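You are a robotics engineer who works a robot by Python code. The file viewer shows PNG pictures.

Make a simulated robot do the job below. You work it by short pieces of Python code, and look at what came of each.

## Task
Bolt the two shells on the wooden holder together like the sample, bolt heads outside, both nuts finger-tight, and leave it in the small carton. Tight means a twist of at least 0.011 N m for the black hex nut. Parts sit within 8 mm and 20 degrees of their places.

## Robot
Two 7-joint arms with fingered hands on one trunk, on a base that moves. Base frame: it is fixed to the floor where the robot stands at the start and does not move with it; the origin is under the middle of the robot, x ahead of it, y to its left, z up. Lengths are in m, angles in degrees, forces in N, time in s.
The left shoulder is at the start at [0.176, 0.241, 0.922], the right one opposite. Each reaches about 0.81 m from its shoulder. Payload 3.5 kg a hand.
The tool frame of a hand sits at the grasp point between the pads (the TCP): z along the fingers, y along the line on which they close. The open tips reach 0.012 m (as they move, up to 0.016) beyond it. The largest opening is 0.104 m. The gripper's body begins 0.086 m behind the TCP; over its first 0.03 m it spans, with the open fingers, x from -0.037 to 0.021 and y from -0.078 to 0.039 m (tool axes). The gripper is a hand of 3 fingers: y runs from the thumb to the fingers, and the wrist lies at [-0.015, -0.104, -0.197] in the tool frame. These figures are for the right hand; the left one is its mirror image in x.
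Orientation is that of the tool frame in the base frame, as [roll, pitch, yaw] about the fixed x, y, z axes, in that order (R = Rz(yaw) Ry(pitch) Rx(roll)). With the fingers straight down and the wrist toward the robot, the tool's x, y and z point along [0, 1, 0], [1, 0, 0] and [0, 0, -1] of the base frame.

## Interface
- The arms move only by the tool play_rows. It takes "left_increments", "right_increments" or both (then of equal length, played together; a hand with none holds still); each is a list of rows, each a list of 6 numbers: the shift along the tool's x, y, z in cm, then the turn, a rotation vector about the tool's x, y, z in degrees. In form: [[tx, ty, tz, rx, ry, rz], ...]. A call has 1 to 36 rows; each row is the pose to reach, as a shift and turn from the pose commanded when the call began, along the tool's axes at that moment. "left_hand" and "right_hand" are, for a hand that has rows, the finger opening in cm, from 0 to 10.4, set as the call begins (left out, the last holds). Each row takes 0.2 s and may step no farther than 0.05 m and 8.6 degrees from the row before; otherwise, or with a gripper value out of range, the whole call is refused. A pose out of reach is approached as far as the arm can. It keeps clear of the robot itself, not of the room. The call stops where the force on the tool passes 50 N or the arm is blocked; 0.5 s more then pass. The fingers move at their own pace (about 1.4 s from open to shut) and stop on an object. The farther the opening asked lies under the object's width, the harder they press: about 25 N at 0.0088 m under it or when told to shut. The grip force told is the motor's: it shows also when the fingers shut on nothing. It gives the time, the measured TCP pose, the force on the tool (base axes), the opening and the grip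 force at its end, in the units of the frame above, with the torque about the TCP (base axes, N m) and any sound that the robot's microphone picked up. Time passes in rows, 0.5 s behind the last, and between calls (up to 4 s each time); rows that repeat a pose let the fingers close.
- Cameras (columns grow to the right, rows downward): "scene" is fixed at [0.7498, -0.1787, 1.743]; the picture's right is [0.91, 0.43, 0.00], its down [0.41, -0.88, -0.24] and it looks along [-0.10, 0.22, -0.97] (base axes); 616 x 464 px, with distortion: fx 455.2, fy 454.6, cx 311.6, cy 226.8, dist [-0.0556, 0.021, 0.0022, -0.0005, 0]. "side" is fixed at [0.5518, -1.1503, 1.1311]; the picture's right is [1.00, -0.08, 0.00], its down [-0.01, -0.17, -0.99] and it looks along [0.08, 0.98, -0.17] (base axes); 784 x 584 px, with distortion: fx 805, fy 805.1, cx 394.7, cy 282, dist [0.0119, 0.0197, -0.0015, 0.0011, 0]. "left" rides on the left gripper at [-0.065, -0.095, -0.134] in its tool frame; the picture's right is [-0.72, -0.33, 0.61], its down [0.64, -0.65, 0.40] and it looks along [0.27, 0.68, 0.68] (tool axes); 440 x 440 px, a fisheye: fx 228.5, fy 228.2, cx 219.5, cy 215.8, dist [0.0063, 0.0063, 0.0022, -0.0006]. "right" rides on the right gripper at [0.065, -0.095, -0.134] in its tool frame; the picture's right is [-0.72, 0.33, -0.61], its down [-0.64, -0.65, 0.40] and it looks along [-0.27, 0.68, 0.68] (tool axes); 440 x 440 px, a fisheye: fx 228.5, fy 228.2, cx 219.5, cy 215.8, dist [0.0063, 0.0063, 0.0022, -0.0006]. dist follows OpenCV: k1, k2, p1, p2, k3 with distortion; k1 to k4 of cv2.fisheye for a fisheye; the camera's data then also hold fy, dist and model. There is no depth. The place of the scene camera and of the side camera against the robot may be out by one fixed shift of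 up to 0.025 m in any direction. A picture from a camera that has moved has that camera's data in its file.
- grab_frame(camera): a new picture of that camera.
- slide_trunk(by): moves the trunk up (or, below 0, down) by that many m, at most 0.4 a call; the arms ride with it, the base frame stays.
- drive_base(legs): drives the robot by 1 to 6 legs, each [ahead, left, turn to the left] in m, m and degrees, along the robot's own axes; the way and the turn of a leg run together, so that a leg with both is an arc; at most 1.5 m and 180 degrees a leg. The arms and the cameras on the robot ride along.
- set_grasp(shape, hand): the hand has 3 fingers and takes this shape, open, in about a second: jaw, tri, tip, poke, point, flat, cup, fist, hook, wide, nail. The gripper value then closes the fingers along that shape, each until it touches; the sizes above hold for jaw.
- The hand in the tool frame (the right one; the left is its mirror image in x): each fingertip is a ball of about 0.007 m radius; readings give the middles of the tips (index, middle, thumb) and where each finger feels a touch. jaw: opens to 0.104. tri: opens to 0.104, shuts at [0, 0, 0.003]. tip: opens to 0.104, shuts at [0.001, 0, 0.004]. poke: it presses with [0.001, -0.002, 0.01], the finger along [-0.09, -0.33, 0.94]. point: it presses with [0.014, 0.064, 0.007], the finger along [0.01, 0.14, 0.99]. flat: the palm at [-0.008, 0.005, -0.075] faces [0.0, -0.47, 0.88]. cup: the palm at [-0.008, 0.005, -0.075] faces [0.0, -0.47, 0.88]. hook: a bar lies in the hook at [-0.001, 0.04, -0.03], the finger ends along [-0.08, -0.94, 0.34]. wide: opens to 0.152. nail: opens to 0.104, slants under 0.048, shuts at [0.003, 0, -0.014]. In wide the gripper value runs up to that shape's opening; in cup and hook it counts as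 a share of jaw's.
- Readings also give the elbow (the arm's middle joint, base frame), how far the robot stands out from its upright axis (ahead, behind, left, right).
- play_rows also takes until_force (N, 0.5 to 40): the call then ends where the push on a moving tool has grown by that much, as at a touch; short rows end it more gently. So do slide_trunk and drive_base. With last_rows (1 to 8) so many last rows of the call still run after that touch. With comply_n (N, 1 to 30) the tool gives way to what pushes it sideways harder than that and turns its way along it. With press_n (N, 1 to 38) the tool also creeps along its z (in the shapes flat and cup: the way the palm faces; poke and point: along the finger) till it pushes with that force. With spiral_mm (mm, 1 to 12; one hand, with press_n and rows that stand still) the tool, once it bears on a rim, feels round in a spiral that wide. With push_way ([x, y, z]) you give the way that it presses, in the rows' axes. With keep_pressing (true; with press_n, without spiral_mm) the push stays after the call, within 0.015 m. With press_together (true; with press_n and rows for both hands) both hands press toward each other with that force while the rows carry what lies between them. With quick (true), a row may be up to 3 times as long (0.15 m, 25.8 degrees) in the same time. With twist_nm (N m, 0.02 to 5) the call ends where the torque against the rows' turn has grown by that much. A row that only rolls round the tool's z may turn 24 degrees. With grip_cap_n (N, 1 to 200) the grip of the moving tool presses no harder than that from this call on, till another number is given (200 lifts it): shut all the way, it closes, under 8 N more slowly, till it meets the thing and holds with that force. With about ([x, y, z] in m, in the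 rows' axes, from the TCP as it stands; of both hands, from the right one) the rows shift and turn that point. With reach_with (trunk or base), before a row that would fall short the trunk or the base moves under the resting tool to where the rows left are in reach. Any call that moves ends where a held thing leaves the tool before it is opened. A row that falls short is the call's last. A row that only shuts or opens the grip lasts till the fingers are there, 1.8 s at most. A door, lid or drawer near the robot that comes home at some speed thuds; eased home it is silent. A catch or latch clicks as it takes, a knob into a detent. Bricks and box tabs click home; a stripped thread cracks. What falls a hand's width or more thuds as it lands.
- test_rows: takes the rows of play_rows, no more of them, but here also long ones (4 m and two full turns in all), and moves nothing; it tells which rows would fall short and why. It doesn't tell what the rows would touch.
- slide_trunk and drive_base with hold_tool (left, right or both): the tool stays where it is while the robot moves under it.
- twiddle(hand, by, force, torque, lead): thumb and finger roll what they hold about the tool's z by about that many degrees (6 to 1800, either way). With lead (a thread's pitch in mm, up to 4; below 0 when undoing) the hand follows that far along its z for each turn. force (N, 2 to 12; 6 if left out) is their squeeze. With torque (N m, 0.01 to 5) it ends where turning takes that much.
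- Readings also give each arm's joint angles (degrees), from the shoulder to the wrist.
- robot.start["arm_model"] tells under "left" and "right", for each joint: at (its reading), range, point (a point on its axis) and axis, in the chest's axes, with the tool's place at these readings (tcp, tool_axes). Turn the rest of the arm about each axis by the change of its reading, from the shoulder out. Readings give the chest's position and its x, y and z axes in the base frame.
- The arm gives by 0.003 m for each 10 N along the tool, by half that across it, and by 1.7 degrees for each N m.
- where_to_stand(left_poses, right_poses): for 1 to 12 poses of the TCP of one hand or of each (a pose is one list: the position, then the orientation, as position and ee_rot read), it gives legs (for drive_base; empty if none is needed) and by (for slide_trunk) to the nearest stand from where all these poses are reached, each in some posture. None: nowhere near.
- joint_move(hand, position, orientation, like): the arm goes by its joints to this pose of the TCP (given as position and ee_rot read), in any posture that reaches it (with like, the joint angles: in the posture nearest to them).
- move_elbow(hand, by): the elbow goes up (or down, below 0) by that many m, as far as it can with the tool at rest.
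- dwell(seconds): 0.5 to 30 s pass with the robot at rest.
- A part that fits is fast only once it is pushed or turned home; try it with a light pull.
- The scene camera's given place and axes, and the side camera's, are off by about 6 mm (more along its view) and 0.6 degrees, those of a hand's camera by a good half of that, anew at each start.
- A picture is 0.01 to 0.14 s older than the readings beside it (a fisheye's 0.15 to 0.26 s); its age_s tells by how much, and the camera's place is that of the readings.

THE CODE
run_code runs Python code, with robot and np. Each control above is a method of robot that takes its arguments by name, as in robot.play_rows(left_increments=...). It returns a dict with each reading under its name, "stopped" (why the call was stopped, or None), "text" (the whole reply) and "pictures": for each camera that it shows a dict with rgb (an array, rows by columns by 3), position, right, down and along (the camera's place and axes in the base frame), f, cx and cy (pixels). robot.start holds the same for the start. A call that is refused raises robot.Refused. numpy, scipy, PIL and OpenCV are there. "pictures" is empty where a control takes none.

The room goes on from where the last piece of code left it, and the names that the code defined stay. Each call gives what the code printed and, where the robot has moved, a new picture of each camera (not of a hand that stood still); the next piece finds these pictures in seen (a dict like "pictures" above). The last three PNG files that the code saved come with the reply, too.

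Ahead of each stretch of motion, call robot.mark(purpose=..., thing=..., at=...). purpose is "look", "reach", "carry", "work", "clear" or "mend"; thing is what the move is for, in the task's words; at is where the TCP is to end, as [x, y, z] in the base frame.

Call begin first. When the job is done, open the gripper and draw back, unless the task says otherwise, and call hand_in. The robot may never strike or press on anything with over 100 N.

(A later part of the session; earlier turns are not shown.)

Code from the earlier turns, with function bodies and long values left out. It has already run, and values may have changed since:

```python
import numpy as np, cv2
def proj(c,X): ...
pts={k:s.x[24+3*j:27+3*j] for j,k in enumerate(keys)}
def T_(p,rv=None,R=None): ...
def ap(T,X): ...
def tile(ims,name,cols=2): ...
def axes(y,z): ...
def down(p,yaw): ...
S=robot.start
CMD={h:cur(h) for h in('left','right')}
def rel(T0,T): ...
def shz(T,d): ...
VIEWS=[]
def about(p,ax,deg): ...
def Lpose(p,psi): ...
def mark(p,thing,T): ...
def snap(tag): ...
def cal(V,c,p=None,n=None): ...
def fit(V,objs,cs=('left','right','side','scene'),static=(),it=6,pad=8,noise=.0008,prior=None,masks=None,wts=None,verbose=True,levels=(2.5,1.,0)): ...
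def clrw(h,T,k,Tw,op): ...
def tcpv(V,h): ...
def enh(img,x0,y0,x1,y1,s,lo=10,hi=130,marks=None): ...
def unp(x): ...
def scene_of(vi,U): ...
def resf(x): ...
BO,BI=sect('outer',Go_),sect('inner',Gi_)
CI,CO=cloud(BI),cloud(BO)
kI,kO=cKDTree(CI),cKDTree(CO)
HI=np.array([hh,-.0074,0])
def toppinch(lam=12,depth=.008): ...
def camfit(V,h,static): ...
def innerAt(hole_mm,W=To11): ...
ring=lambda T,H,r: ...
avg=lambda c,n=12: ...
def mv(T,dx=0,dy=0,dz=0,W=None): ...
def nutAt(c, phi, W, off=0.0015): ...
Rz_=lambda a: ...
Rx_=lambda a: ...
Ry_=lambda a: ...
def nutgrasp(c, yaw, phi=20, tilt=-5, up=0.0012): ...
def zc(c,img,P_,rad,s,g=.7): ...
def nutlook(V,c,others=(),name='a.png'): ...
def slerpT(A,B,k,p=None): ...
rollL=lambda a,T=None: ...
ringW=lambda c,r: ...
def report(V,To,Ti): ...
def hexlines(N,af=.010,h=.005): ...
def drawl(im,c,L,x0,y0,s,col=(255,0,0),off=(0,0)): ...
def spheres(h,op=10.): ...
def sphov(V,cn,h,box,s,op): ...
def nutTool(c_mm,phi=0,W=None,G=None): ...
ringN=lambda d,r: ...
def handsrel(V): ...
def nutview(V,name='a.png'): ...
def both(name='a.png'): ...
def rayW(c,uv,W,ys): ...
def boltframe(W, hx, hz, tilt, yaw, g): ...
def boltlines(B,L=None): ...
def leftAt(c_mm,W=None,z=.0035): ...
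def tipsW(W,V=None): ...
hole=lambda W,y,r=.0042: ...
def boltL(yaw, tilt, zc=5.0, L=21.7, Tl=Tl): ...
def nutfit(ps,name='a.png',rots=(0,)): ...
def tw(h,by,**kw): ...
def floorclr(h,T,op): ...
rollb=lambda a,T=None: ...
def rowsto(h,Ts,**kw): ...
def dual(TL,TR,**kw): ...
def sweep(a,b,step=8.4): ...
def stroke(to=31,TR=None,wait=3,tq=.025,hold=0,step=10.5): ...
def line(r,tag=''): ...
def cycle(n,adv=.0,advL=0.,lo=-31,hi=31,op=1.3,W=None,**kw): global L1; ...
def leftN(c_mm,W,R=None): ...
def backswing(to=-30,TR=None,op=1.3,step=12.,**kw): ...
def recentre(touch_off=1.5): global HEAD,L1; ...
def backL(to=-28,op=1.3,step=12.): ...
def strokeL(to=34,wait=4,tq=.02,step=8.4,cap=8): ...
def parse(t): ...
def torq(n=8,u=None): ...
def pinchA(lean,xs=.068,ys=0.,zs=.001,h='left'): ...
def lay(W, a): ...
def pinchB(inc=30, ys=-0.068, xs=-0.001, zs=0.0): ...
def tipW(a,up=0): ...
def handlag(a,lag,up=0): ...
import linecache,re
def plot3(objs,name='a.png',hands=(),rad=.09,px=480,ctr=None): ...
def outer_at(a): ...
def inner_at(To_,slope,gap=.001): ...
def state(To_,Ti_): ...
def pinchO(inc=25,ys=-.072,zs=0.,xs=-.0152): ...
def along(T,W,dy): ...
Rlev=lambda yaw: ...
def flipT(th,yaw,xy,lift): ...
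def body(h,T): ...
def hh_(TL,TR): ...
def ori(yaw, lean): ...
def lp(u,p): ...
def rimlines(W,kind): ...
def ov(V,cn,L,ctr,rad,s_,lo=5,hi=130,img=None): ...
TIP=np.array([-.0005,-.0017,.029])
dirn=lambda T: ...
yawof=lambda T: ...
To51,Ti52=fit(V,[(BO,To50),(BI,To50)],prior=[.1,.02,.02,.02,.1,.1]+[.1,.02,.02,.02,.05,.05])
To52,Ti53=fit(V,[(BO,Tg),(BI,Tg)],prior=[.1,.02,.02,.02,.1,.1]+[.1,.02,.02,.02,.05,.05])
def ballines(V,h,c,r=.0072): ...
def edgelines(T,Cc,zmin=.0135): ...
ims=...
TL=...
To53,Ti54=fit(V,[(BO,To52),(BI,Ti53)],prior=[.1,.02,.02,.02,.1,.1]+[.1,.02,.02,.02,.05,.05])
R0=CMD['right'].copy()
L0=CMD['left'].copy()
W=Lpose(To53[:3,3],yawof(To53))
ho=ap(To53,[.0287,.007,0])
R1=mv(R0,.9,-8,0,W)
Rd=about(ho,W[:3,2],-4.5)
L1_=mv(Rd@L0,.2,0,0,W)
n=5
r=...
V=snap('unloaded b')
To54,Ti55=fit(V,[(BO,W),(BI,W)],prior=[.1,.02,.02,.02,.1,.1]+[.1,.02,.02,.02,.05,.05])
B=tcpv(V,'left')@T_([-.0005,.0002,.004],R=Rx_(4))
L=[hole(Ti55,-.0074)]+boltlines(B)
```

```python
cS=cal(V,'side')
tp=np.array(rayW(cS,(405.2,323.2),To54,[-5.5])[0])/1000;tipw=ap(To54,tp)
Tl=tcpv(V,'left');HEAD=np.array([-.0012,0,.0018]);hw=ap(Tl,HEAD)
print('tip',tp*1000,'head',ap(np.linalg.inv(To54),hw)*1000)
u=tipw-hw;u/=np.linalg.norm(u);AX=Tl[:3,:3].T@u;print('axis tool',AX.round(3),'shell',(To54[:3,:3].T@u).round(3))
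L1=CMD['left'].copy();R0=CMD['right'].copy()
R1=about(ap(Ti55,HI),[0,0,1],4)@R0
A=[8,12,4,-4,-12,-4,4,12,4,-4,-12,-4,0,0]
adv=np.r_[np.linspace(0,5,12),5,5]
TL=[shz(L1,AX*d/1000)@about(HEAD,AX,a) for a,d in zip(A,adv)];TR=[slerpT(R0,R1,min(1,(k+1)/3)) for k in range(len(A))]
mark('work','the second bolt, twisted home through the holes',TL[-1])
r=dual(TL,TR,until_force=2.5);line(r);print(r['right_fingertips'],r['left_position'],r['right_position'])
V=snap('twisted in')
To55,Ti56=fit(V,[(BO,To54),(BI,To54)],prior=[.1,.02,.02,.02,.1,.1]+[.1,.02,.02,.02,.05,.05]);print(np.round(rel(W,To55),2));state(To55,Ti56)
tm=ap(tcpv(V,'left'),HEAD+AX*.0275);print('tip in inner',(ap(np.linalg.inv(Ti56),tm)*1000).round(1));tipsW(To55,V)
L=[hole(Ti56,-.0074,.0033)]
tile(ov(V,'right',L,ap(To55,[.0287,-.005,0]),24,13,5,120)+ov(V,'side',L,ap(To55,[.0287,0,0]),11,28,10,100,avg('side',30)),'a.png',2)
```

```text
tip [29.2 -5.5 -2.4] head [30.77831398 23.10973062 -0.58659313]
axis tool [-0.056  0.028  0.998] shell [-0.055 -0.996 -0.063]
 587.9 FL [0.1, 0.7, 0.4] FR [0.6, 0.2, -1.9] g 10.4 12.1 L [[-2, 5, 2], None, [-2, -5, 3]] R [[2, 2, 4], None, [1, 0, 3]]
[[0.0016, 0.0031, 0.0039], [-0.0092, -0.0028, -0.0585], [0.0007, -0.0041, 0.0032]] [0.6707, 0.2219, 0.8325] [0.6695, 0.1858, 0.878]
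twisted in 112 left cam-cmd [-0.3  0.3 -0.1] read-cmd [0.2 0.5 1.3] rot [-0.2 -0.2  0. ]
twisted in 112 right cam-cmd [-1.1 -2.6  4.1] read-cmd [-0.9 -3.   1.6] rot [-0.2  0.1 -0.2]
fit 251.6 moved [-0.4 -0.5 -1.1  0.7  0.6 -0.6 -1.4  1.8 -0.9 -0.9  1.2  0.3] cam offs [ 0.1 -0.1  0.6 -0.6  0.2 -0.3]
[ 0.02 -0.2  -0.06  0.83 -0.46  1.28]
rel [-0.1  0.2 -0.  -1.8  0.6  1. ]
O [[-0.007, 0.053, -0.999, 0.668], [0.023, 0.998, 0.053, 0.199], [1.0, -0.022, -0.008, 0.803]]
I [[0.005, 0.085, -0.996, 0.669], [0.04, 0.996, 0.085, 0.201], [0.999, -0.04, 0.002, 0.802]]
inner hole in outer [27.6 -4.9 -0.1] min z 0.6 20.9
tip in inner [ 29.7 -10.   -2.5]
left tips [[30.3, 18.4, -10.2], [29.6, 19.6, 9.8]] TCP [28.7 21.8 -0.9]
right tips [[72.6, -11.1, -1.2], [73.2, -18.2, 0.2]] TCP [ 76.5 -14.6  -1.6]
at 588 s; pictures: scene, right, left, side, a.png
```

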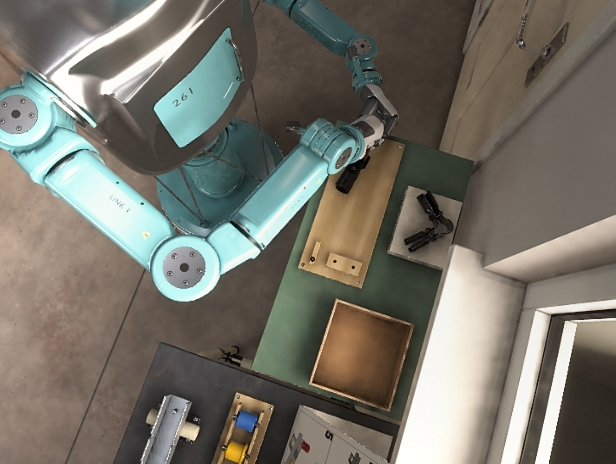

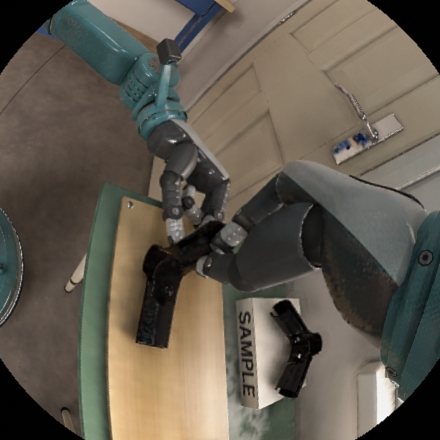

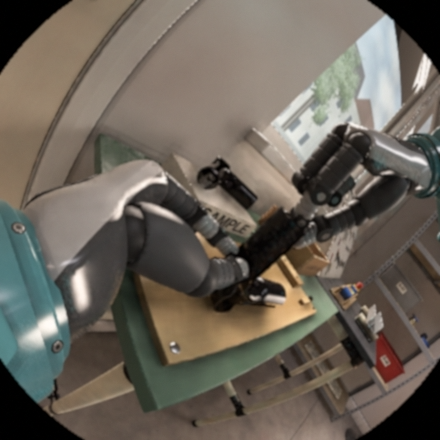

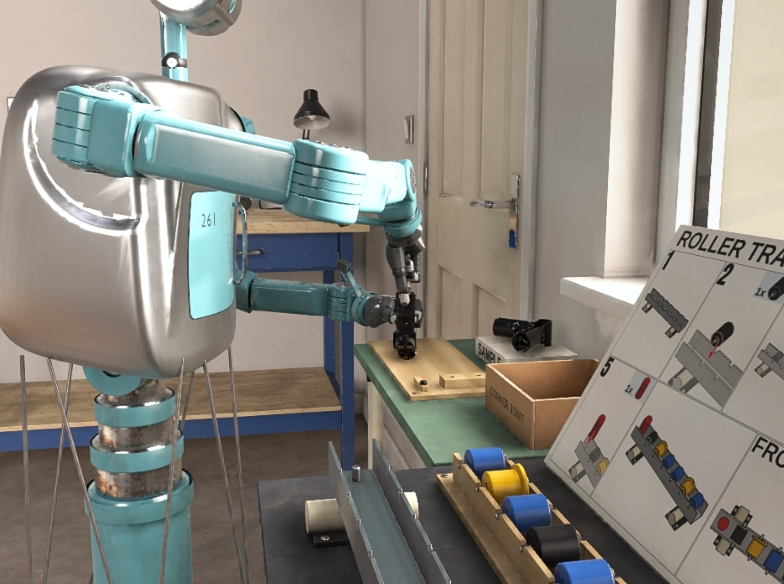

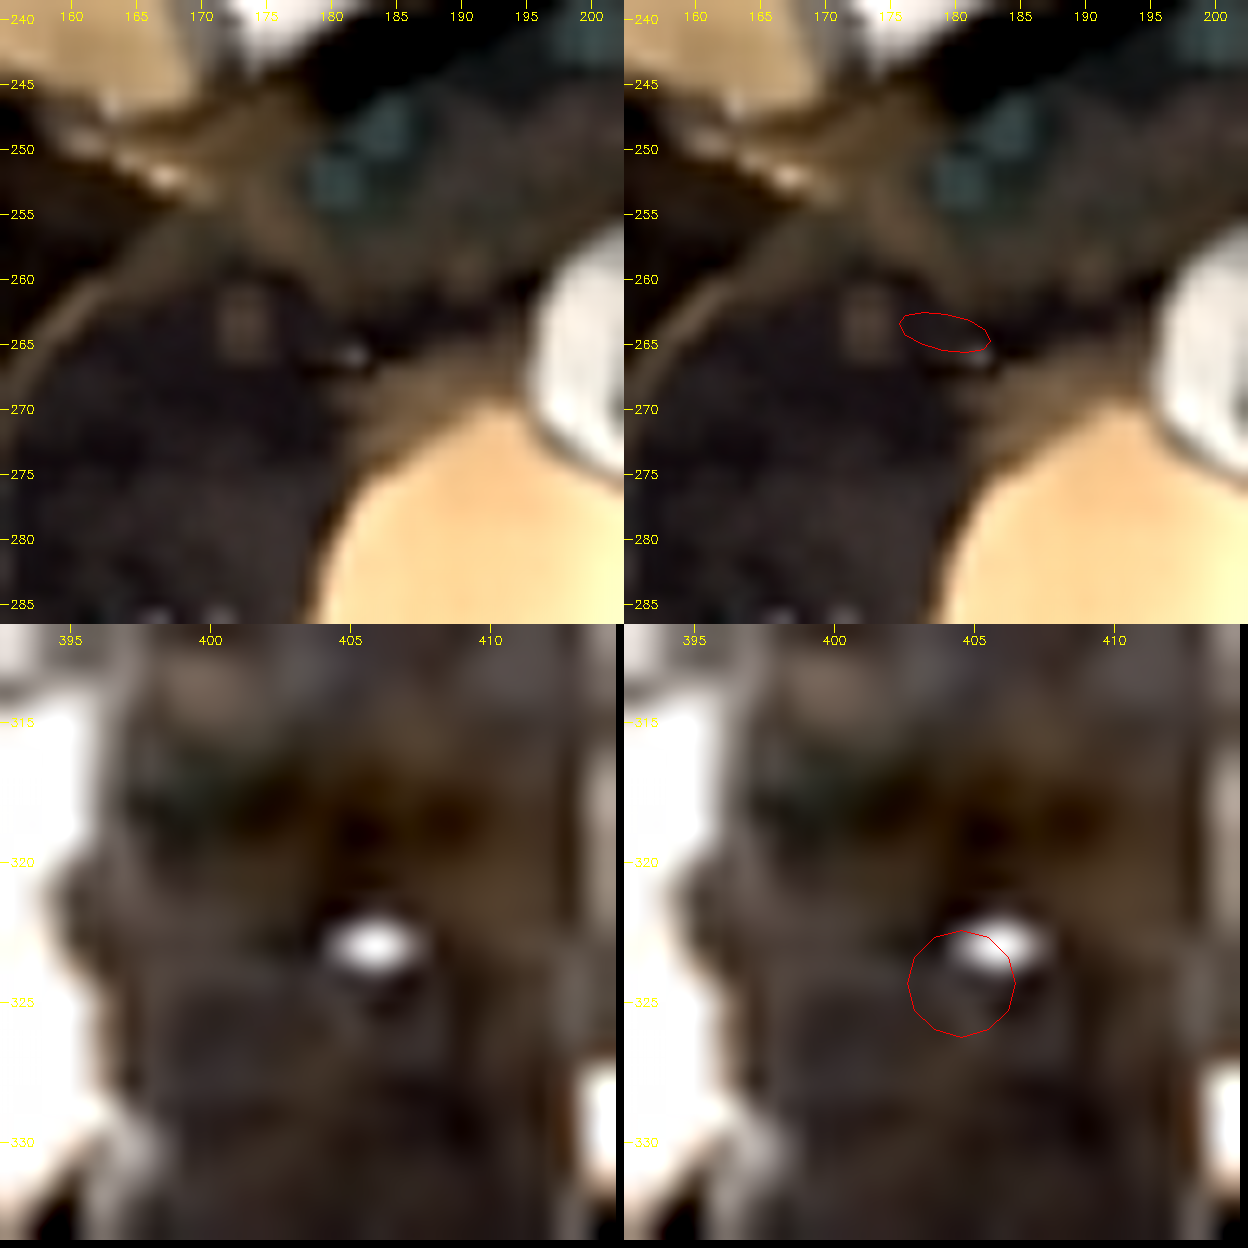

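```python
print(S['left_opening'],S['left_fingertips'])
W=Lpose(To55[:3,3],yawof(To55));print(yawof(W))
Lh=leftAt([28.7,15,0],W)
print([(a,floorclr('left',Lh@about([0,0,0],[0,0,1],a),8),clrw('left',Lh@about([0,0,0],[0,0,1],a),kO,W,8)) for a in(-34,-20,0,20,34)])
L1=CMD['left'].copy();R0=CMD['right'].copy()
R1=mv(R0,0,1.0,0,W)
A=[8,12,4,-4,-12,-4,4,0,0];adv=np.r_[np.linspace(.4,2.6,7),2.6,2.6]
TL=[shz(L1,AX*d/1000)@about(HEAD,AX,a) for a,d in zip(A,adv)];TR=[slerpT(R0,R1,min(1,(k+1)/6)) for k in range(len(A))]
r=dual(TL,TR,until_force=2.5);line(r);print(r['right_fingertips'],r['left_position'],r['right_position'],r['left_opening'])
V=snap('twisted in b')
To56,Ti57=fit(V,[(BO,To55),(BI,Ti56)],prior=[.1,.02,.02,.02,.1,.1]+[.1,.02,.02,.02,.05,.05]);print(np.round(rel(W,To56),2));state(To56,Ti57)
tm=ap(tcpv(V,'left'),HEAD+AX*.0275);print('tip in inner',(ap(np.linalg.inv(Ti57),tm)*1000).round(1));tipsW(To56,V)
L=[hole(Ti57,-.0074,.0033),hole(Ti57,ap(np.linalg.inv(Ti57),tm)[1],.003)]
tile(ov(V,'right',L,ap(To56,[.0287,-.005,0]),18,17,5,80,avg('right',30))+ov(V,'side',L,ap(To56,[.0287,0,0]),11,28,10,100,avg('side',30)),'a.png',2)
```

```text
0.0079 [[-0.0019, 0.0092, 0.0035], [0.0078, -0.0035, -0.0586], [-0.001, -0.0108, 0.0018]]
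-3.0563667724888597
[(-34, 9.8, -1.2), (-20, 15.7, -1.2), (0, 26.4, -1.2), (20, 26.7, -1.2), (34, 19.2, -1.2)]
 589.9 FL [0.3, 1.1, 0.8] FR [-0.3, -1.1, -1.7] g 10.0 12.0 L [[-2, 4, 4], None, [-1, -6, 3]] R [[2, 2, 3], None, [2, -1, 3]]
[[0.0016, 0.0031, 0.0039], [-0.0092, -0.0028, -0.0585], [0.0007, -0.0041, 0.0032]] [0.6705, 0.2191, 0.8318] [0.6679, 0.1874, 0.8777] 0.0079
twisted in b 113 left cam-cmd [-1.1  0.4  1.4] read-cmd [-0.   0.3  0.7] rot [-0.  -0.4  0.1]
twisted in b 113 right cam-cmd [-1.2 -2.5  1.9] read-cmd [-2.6 -2.4  1.3] rot [-0.3  0.1 -0.2]
fit 267.7 moved [ 0.3 -3.1 -0.5  1.2  1.1  1.1 -0.  -2.1 -0.2  2.4  0.5  3.4] cam offs [ 0.3  0.   0.1 -0.5  0.4 -0.1]
[ 0.01 -0.34  0.01  1.36  0.83  2.56]
rel [-0.3  0.2  0.1 -0.5  0.1  3.6]
O [[0.016, 0.029, -0.999, 0.668], [0.044, 0.999, 0.03, 0.196], [0.999, -0.044, 0.015, 0.804]]
I [[0.02, 0.037, -0.999, 0.667], [0.107, 0.993, 0.039, 0.197], [0.994, -0.108, 0.016, 0.801]]
inner hole in outer [26.4 -3.8  1. ] min z 0.5 22.0
tip in inner [ 31.6 -11.   -2.3]
left tips [[31.8, 18.5, -9.6], [31.6, 19.4, 11.4]] TCP [30.2 22.1 -0.4]
right tips [[70.5, -7.9, 0.5], [70.8, -15.0, 2.0]] TCP [ 74.3 -11.4   0.2]
at 590 s; pictures: scene, side, a.png
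```

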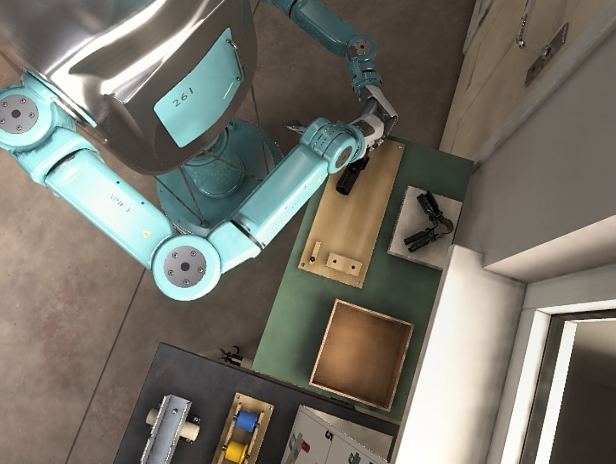

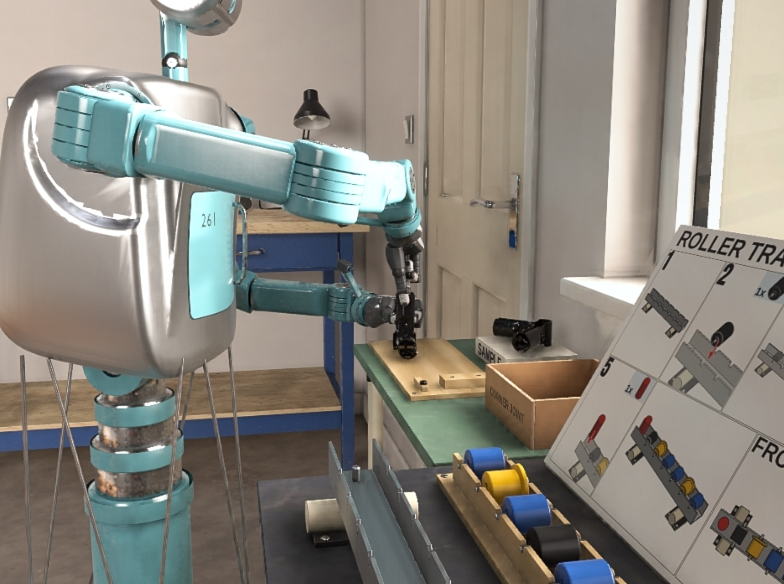

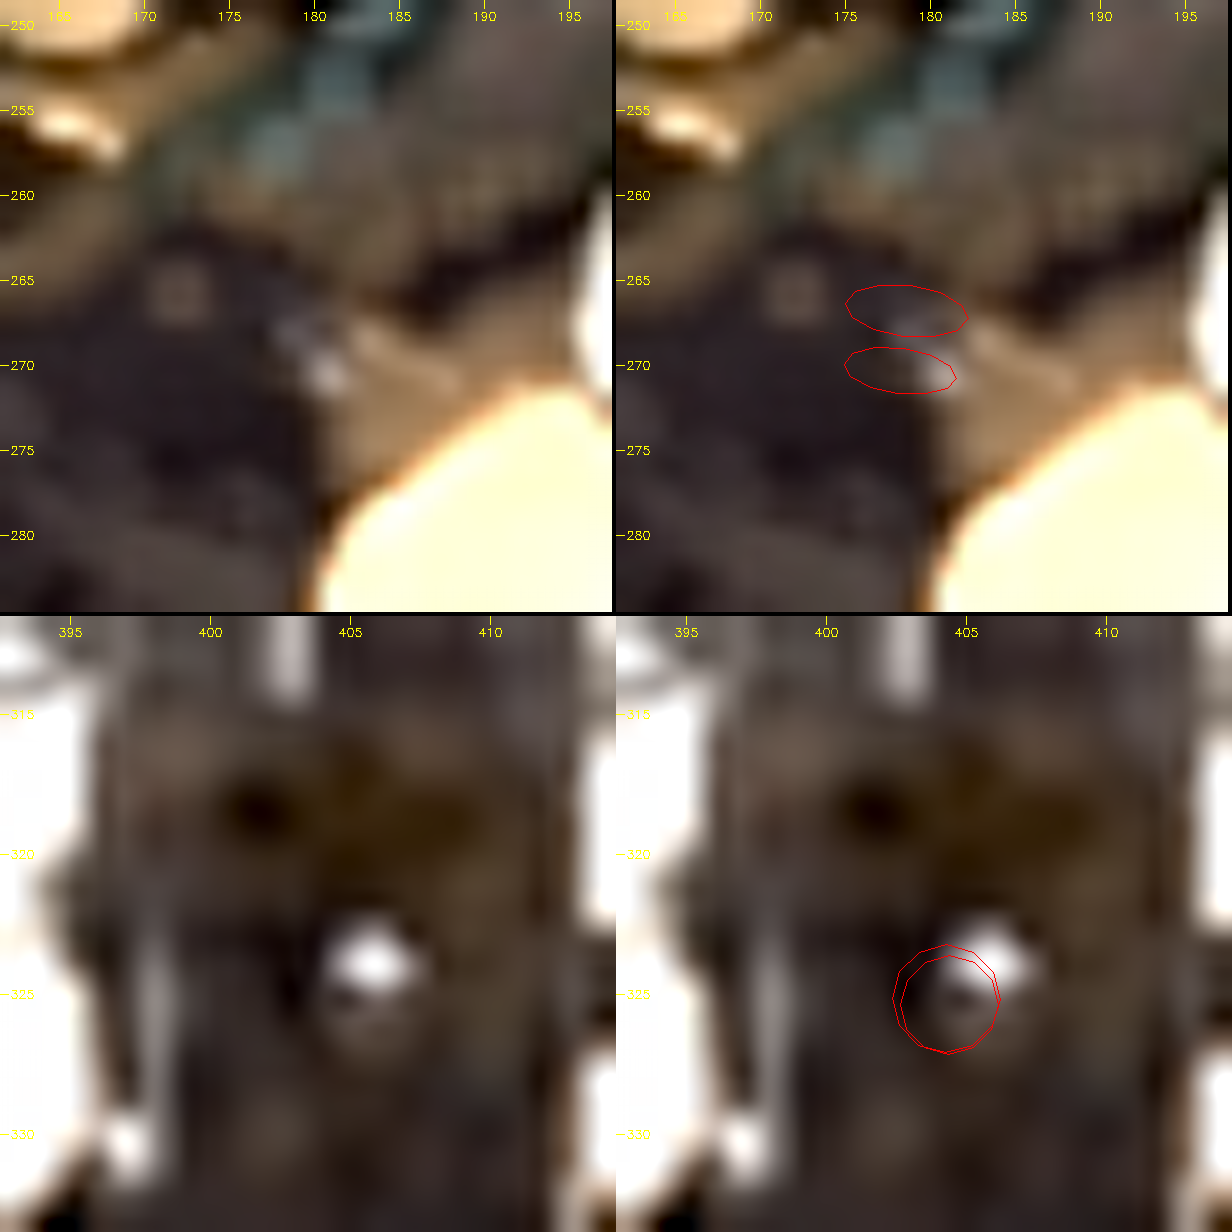

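```python
W=Lpose(To56[:3,3],yawof(To56));print(yawof(W))
R0=CMD['right'].copy();L0=CMD['left'].copy()
err=tcpv(V,'left')[:3,3]-L0[:3,3];print('left err',err*1000)
Rl=leftAt([0,0,0],W)[:3,:3]
hw=ap(tcpv(V,'left'),HEAD);hs=ap(np.linalg.inv(W),hw);print('head in W',hs*1000)
def leftH(c_mm,W,H,e=np.zeros(3)):
    R=leftAt([0,0,0],W)[:3,:3];return T_(ap(W,np.array(c_mm)/1000)-R@np.array(H)-e,R=R)
La=leftH([29.3,hs[1]*1000+.5,0.2],W,HEAD,err*.6);R1=mv(R0,-.3,-3.5,0,W)
print(np.round(rel(L0,La),2))
mark('work','the second bolt, gripped nearer the top of its head',La)
r=dual([slerpT(L0,La,(k+1)/3) for k in range(3)],[slerpT(R0,R1,(k+1)/3) for k in range(3)]);line(r)
Lb=shz(La,[0,0,-.0037])
r=rowsto('left',[La,slerpT(La,Lb,.6),Lb],left_hand=1.25);line(r)
V=snap('regrip open')
To57,Ti58=fit(V,[(BO,To56),(BI,Ti57)],prior=[.1,.02,.02,.02,.1,.1]+[.1,.02,.02,.02,.05,.05]);print(np.round(rel(W,To57),2));state(To57,Ti58);tipsW(To57,V)
B=To57@T_([.029,.0145,0],R=axes([0,0,-1],[0,-1,0]))
tile(ov(V,'left',boltlines(B),ap(To57,[.0287,.018,0]),22,14,5,160)+ov(V,'right',boltlines(B)+ballines(V,'left',cal(V,'right')),ap(To57,[.0287,.012,0]),28,11,5,220),'a.png',2)
```

```text
-1.6809222253780256
left err [-0.77609171  0.45801448  1.53852038]
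head in W [30.22652778 21.57152185 -0.86570719]
[ 0.05 -0.14 -0.06  0.18 -4.44 -0.18]
 590.9 FL [0.9, -0.2, 0.3] FR [0.6, -0.8, -0.7] g 10.1 12.4 L [[-2, 4, 3], None, [-1, -5, 3]] R [[1, 2, 4], None, [1, 1, 3]]
t 592.5
  + right_touch : [[0.0016, 0.0015, 0.0034], None, [0.0013, 0.0004, 0.0034]]
  + left joints allow a turn about the tool's z of : [150.0, -200.0]
 592.5 FL [0.1, 0.0, 0.1] FR [-1.3, -0.3, -1.2] g 0.1 12.3 L None R [[2, 2, 3], None, [1, 0, 3]]
regrip open 114 left cam-cmd [-1.1  0.8  0.7] read-cmd [-0.2 -0.7  0. ] rot [-0.3  0.1  0.2]
regrip open 114 right cam-cmd [-2.9 -1.3  3.3] read-cmd [-2.  -2.   2.6] rot [-0.3 -0.  -0.1]
fit 253.0 moved [-0.4 -0.1  0.6 -0.1 -1.  -1.4  0.3 -0.5  0.1  1.2  2.1 -3.8] cam offs [0.2 0.1 0.3 0.3 0.1 0. ]
[-0.01  0.02  0.04 -0.08 -0.28  1.  ]
rel [-0.1  0.3  0.2  0.8  3.7  0.9]
O [[-0.004, 0.031, -1.0, 0.668], [0.018, 0.999, 0.031, 0.196], [1.0, -0.017, -0.005, 0.803]]
I [[0.061, 0.016, -0.998, 0.666], [0.031, 0.999, 0.018, 0.199], [0.998, -0.032, 0.06, 0.803]]
inner hole in outer [28.2 -4.1  0.4] min z 0.7 20.5
left tips [[29.7, 23.4, -10.3], [30.6, 25.0, 13.1]] TCP [28.8 27.5  0.2]
right tips [[71.9, -8.9, -0.4], [72.5, -16.0, 1.2]] TCP [ 75.8 -12.4  -0.7]
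at 592 s; pictures: scene, left, side, a.png
```

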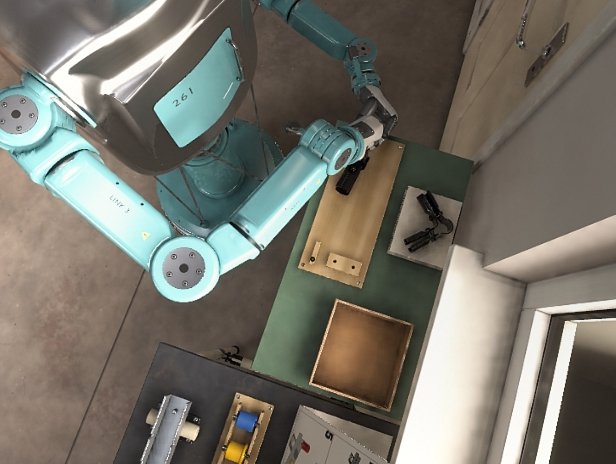

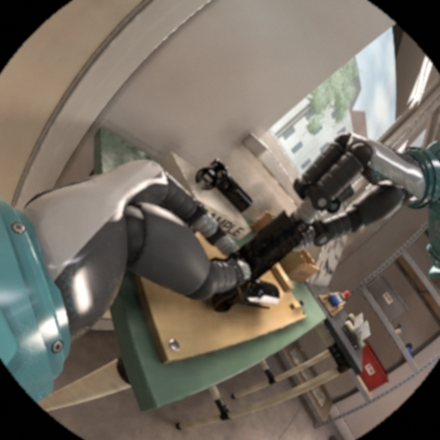

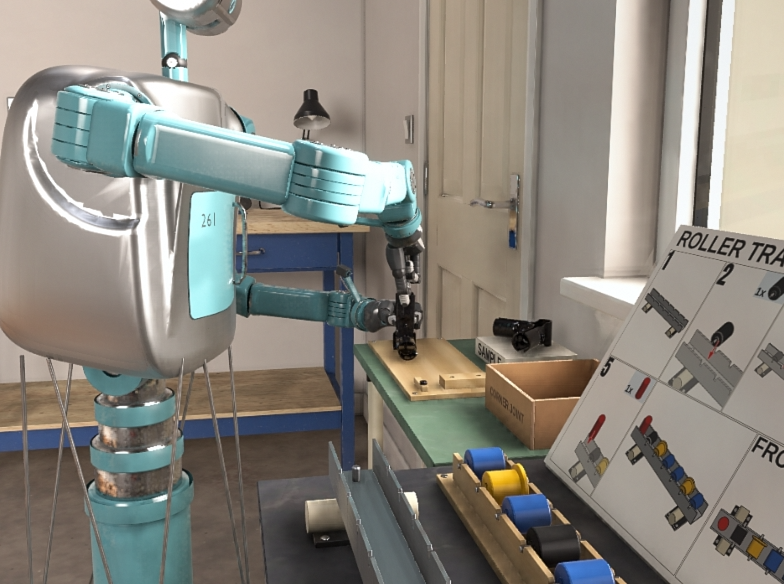

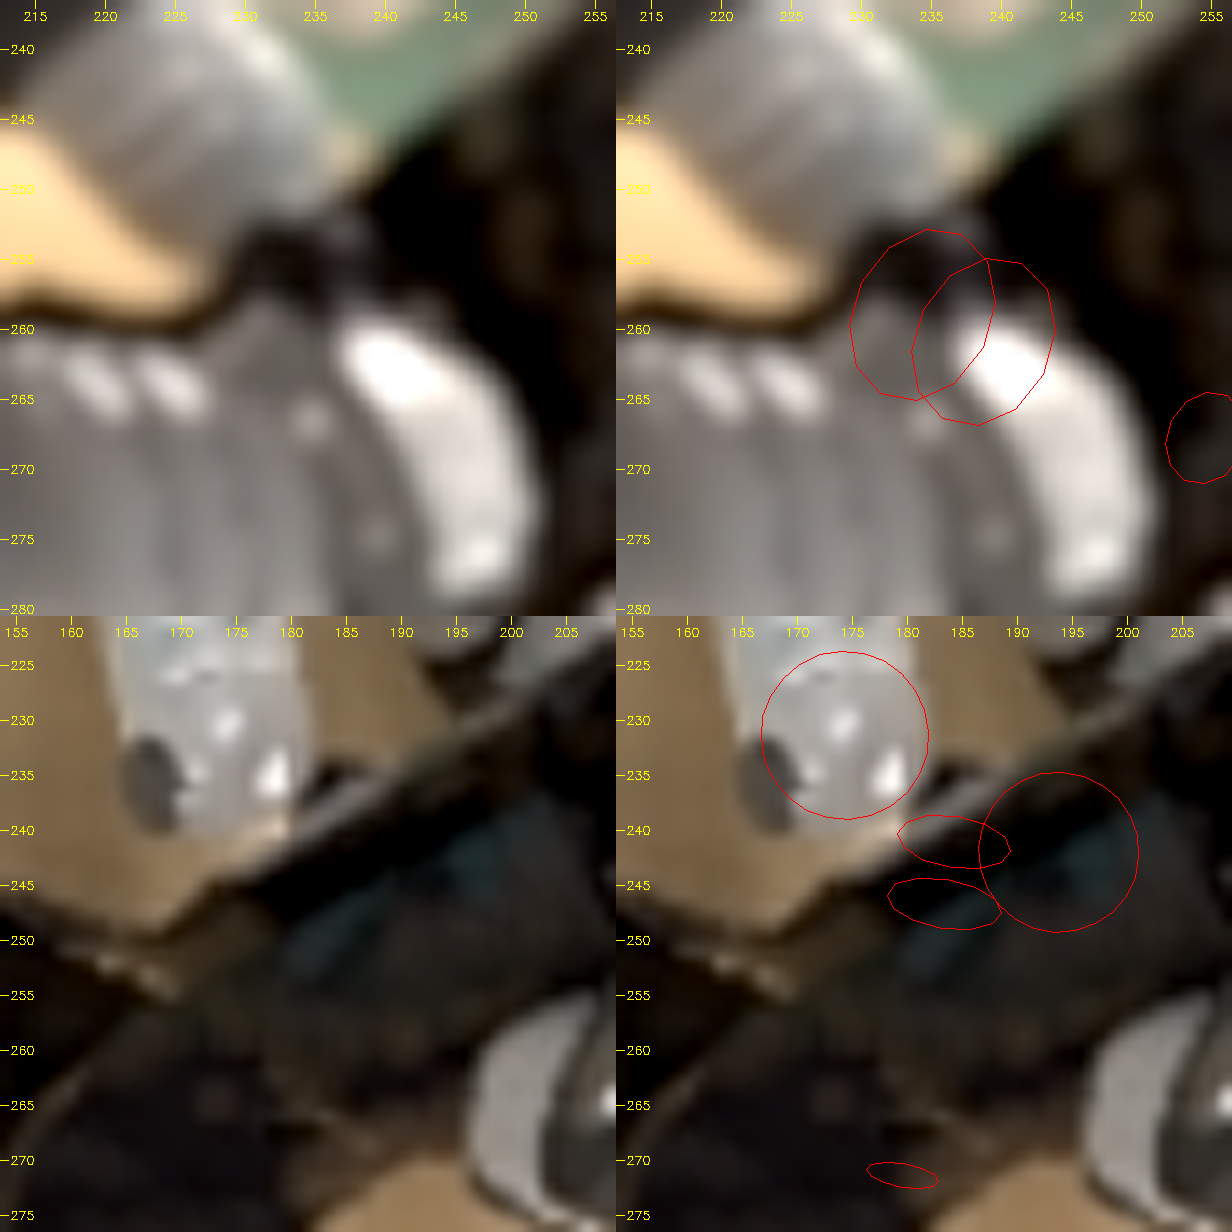

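```python
Lc=shz(Lb,[0,0,.0003])
r=rowsto('left',[Lc],left_hand=0,grip_cap_n=10);line(r);print(r['left_opening'],r['left_fingertips'],r['left_touch'])
tl=r.get('left_touch')
if tl and tl[0] and tl[2] and r['left_opening']>.006:
    HEAD=np.array([(tl[0][0]+tl[2][0])/2,-.0003,.005]);AX=np.array([0,0,1.])
    L1=CMD['left'].copy()
    A=[8,12,4,-4,-12,-4,4,12,4,-4,0,0];adv=np.r_[np.linspace(.4,5.6,10),5.6,5.6]
    TL=[shz(L1,AX*d/1000)@about(HEAD,AX,a) for a,d in zip(A,adv)]
    mark('work','the second bolt, twisted home through the holes',TL[-1])
    r=rowsto('left',TL,until_force=2.5);line(r);print(r['right_fingertips'],r['left_position'],r['right_position'],r['left_opening'])
V=snap('twisted in c')
To58,Ti59=fit(V,[(BO,To57),(BI,Ti58)],prior=[.1,.02,.02,.02,.1,.1]+[.1,.02,.02,.02,.05,.05]);print(np.round(rel(W,To58),2));state(To58,Ti59)
tm=ap(tcpv(V,'left'),HEAD+AX*.028);print('tip in inner',(ap(np.linalg.inv(Ti59),tm)*1000).round(1));tipsW(To58,V)
B=tcpv(V,'left')@T_(HEAD+[0,0,.003],[0,0,0])
L=[hole(Ti59,-.0074,.0033)]+boltlines(B)
tile(ov(V,'right',L,ap(To58,[.0287,-.005,0]),22,14,5,90,avg('right',30))+ov(V,'left',L,ap(To58,[.0287,.018,0]),22,14,5,160),'a.png',2)
```

```text
t 593.2
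  + left_touch : [[-0.0012, 0.0046, 0.0042], None, [-0.0012, -0.0051, 0.0025]]
  + right_touch : [[0.0022, 0.0021, 0.0026], None, [0.0018, 0.0004, 0.0023]]
  + left joints allow a turn about the tool's z of : [150.0, -200.0]
 593.2 FL [0.6, -0.1, -0.4] FR [-0.5, 0.6, -0.3] g 10.0 12.2 L [[-1, 5, 4], None, [-1, -5, 2]] R [[2, 2, 3], None, [2, 0, 2]]
0.0072 [[-0.0006, 0.0086, 0.0047], [0.0092, -0.0041, -0.0481], [-0.0003, -0.0112, 0.0032]] [[-0.0012, 0.0046, 0.0042], None, [-0.0012, -0.0051, 0.0025]]
t 595.9
  + left_touch : [[-0.0015, 0.0052, 0.0042], None, [-0.0007, -0.0053, 0.0048]]
  + right_touch : [[0.0018, 0.0023, 0.0028], None, [0.0008, -0.0002, 0.0034]]
  + left joints allow a turn about the tool's z of : [150.0, -20.0]
 595.9 FL [0.4, 0.7, 0.7] FR [-0.5, -0.1, -0.8] g 5.4 12.1 L [[-2, 5, 4], None, [-1, -5, 5]] R [[2, 2, 3], None, [1, 0, 3]]
[[0.0016, 0.0031, 0.0039], [-0.0088, -0.0027, -0.0592], [0.0007, -0.0041, 0.0032]] [0.668, 0.2172, 0.8311] [0.6684, 0.1842, 0.8785] 0.0063
twisted in c 115 left cam-cmd [-0.9  0.6  0.2] read-cmd [-1.1 -0.   0.4] rot [-0.  -0.3 -0.2]
twisted in c 115 right cam-cmd [-2.9 -1.4  3.1] read-cmd [-2.  -2.1  2.4] rot [-0.3  0.  -0.1]
fit 262.7 moved [ 0.2 -0.1  1.3 -2.1 -0.9 -0.8  0.9 -0.9  1.   0.1  1.1 -0.7] cam offs [-0.   0.2 -0.1  0.6  0.   0.2]
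[ 0.03  0.02  0.1  -2.48 -1.32  0.12]
rel [0.  0.2 0.3 3.2 6.  1. ]
O [[-0.023, 0.073, -0.997, 0.667], [0.003, 0.997, 0.073, 0.196], [1.0, -0.002, -0.023, 0.804]]
I [[0.082, 0.016, -0.996, 0.664], [0.016, 1.0, 0.018, 0.198], [0.996, -0.018, 0.082, 0.804]]
inner hole in outer [29.  -4.6 -0.2] min z 0.7 20.8
tip in inner [ 27.9 -13.9  -0.7]
left tips [[27.4, 17.6, -8.8], [28.4, 18.4, 11.7]] TCP [27.  21.9  0. ]
right tips [[71.5, -7.8, -2.9], [72.2, -15.0, -1.6]] TCP [ 75.4 -11.2  -3.4]
at 596 s; pictures: scene, left, side, a.png
```

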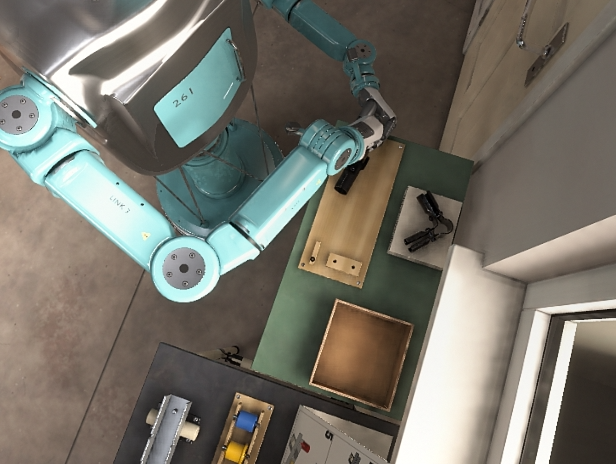

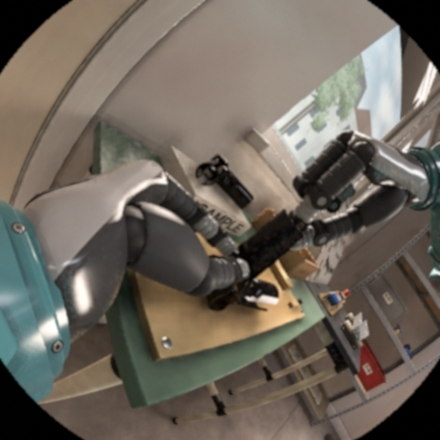

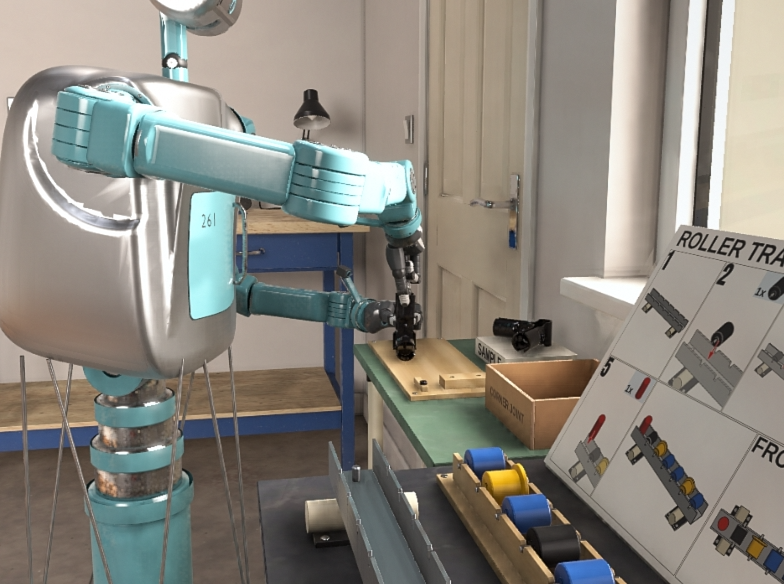

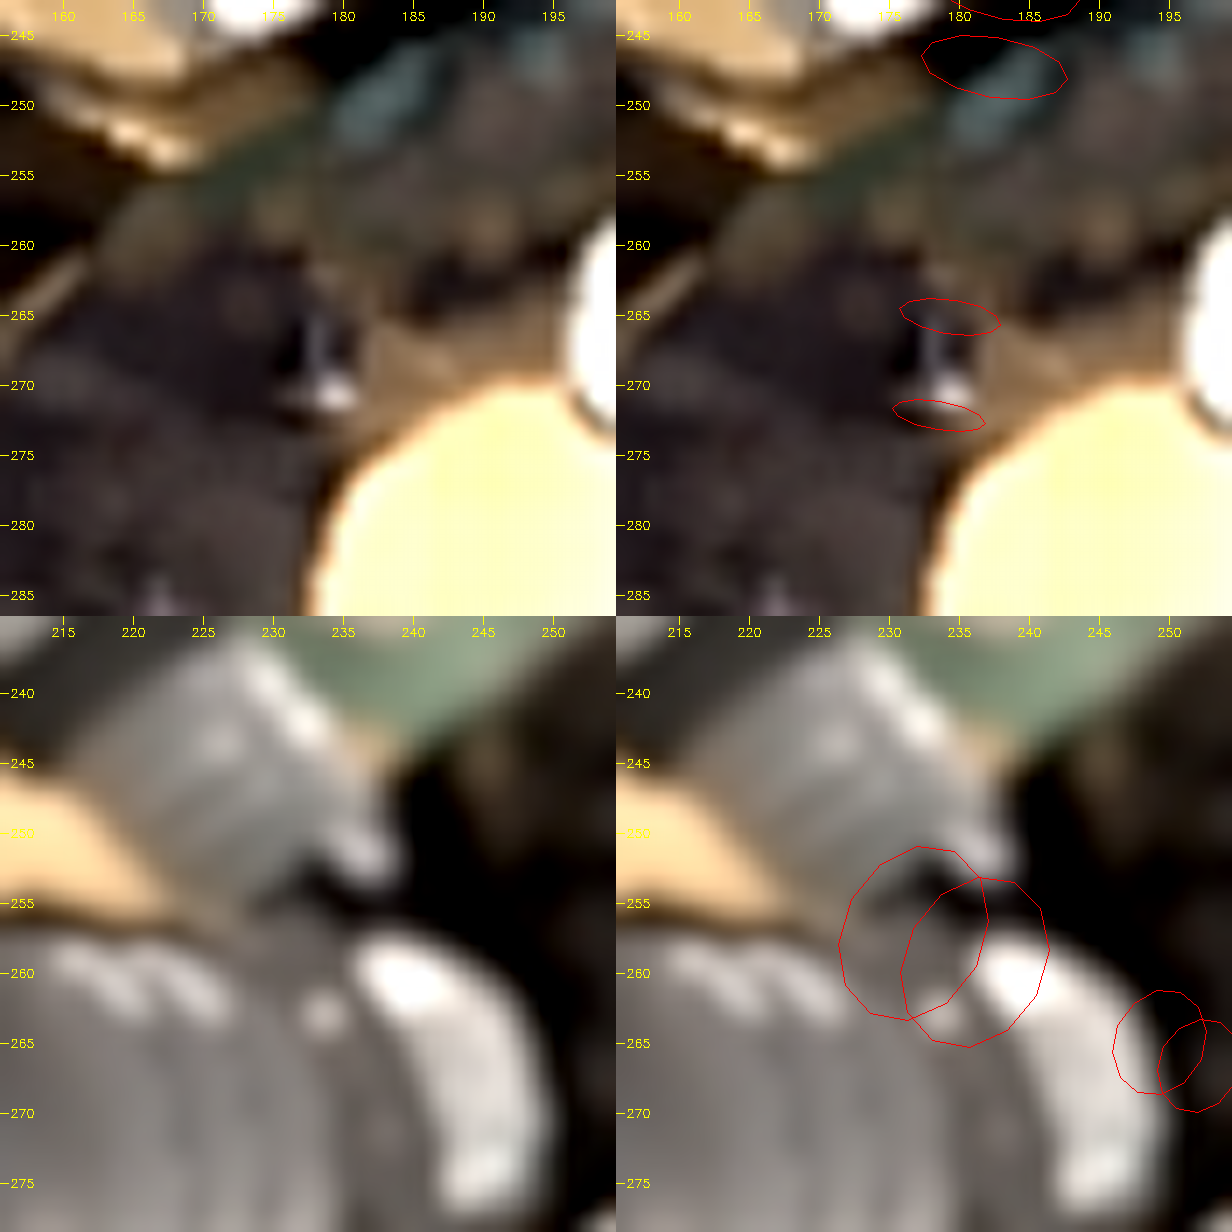

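```python
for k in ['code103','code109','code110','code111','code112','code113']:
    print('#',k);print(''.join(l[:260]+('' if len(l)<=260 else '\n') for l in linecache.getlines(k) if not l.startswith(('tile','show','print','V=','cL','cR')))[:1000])
ims=[]
for vi in(96,97,98):
    Vv=VIEWS[vi];c=cal(Vv,'left');u=proj(c,pts['n2'])[0].astype(int);img=Vv['left']['rgb'].astype(np.float32)
    for yw in(None,7,22):
        im=enh(img,u[0]-12,u[1]-12,u[0]+12,u[1]+12,16,10,200)
        if yw is not None:drawl(im,c,hexlines(down(pts['n2'],yw)),u[0]-12,u[1]-12,16)
        ims.append(im)
tile(ims,'a.png',3)
```

```text
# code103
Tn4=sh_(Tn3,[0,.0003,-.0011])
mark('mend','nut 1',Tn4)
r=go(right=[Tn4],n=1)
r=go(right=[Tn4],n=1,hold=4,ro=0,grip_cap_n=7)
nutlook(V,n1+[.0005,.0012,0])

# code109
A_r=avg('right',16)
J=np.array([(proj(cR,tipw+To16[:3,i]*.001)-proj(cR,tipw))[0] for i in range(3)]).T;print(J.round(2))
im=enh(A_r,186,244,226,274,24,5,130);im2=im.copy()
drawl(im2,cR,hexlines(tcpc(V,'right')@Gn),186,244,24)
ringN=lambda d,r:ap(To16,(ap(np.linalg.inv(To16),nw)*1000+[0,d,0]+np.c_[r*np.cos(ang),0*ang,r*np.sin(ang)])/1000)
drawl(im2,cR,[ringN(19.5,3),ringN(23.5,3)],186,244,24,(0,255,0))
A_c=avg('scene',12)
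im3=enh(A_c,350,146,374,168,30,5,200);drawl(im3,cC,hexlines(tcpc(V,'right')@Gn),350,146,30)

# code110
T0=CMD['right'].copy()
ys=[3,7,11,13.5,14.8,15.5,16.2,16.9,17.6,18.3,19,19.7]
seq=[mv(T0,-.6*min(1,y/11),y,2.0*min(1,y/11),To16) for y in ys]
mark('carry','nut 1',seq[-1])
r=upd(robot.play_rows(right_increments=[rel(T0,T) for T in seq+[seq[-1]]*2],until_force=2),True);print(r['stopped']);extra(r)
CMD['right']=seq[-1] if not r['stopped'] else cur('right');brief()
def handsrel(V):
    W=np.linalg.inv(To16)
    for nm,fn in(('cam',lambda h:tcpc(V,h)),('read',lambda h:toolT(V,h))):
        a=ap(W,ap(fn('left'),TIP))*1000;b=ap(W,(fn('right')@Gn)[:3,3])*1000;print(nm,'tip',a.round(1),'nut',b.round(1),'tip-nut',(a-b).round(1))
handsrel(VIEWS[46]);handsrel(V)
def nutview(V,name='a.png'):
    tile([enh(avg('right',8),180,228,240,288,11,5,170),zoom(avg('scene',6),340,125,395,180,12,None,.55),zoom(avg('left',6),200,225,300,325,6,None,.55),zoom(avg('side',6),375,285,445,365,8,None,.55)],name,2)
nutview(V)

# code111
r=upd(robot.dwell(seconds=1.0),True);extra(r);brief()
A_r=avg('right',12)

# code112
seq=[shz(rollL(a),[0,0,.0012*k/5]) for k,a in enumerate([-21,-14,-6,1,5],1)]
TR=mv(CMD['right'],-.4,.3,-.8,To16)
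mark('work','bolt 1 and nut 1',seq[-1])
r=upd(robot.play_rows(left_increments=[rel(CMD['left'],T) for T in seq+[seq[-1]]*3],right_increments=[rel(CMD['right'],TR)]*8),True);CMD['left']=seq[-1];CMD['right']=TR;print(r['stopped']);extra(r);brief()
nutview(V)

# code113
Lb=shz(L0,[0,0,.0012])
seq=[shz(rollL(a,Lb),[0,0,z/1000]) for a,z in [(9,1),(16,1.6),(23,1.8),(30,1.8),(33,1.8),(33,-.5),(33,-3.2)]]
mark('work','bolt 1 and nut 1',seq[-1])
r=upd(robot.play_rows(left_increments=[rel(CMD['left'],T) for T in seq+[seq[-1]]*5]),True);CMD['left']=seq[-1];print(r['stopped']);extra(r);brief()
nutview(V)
at 596 s; pictures: a.png
```

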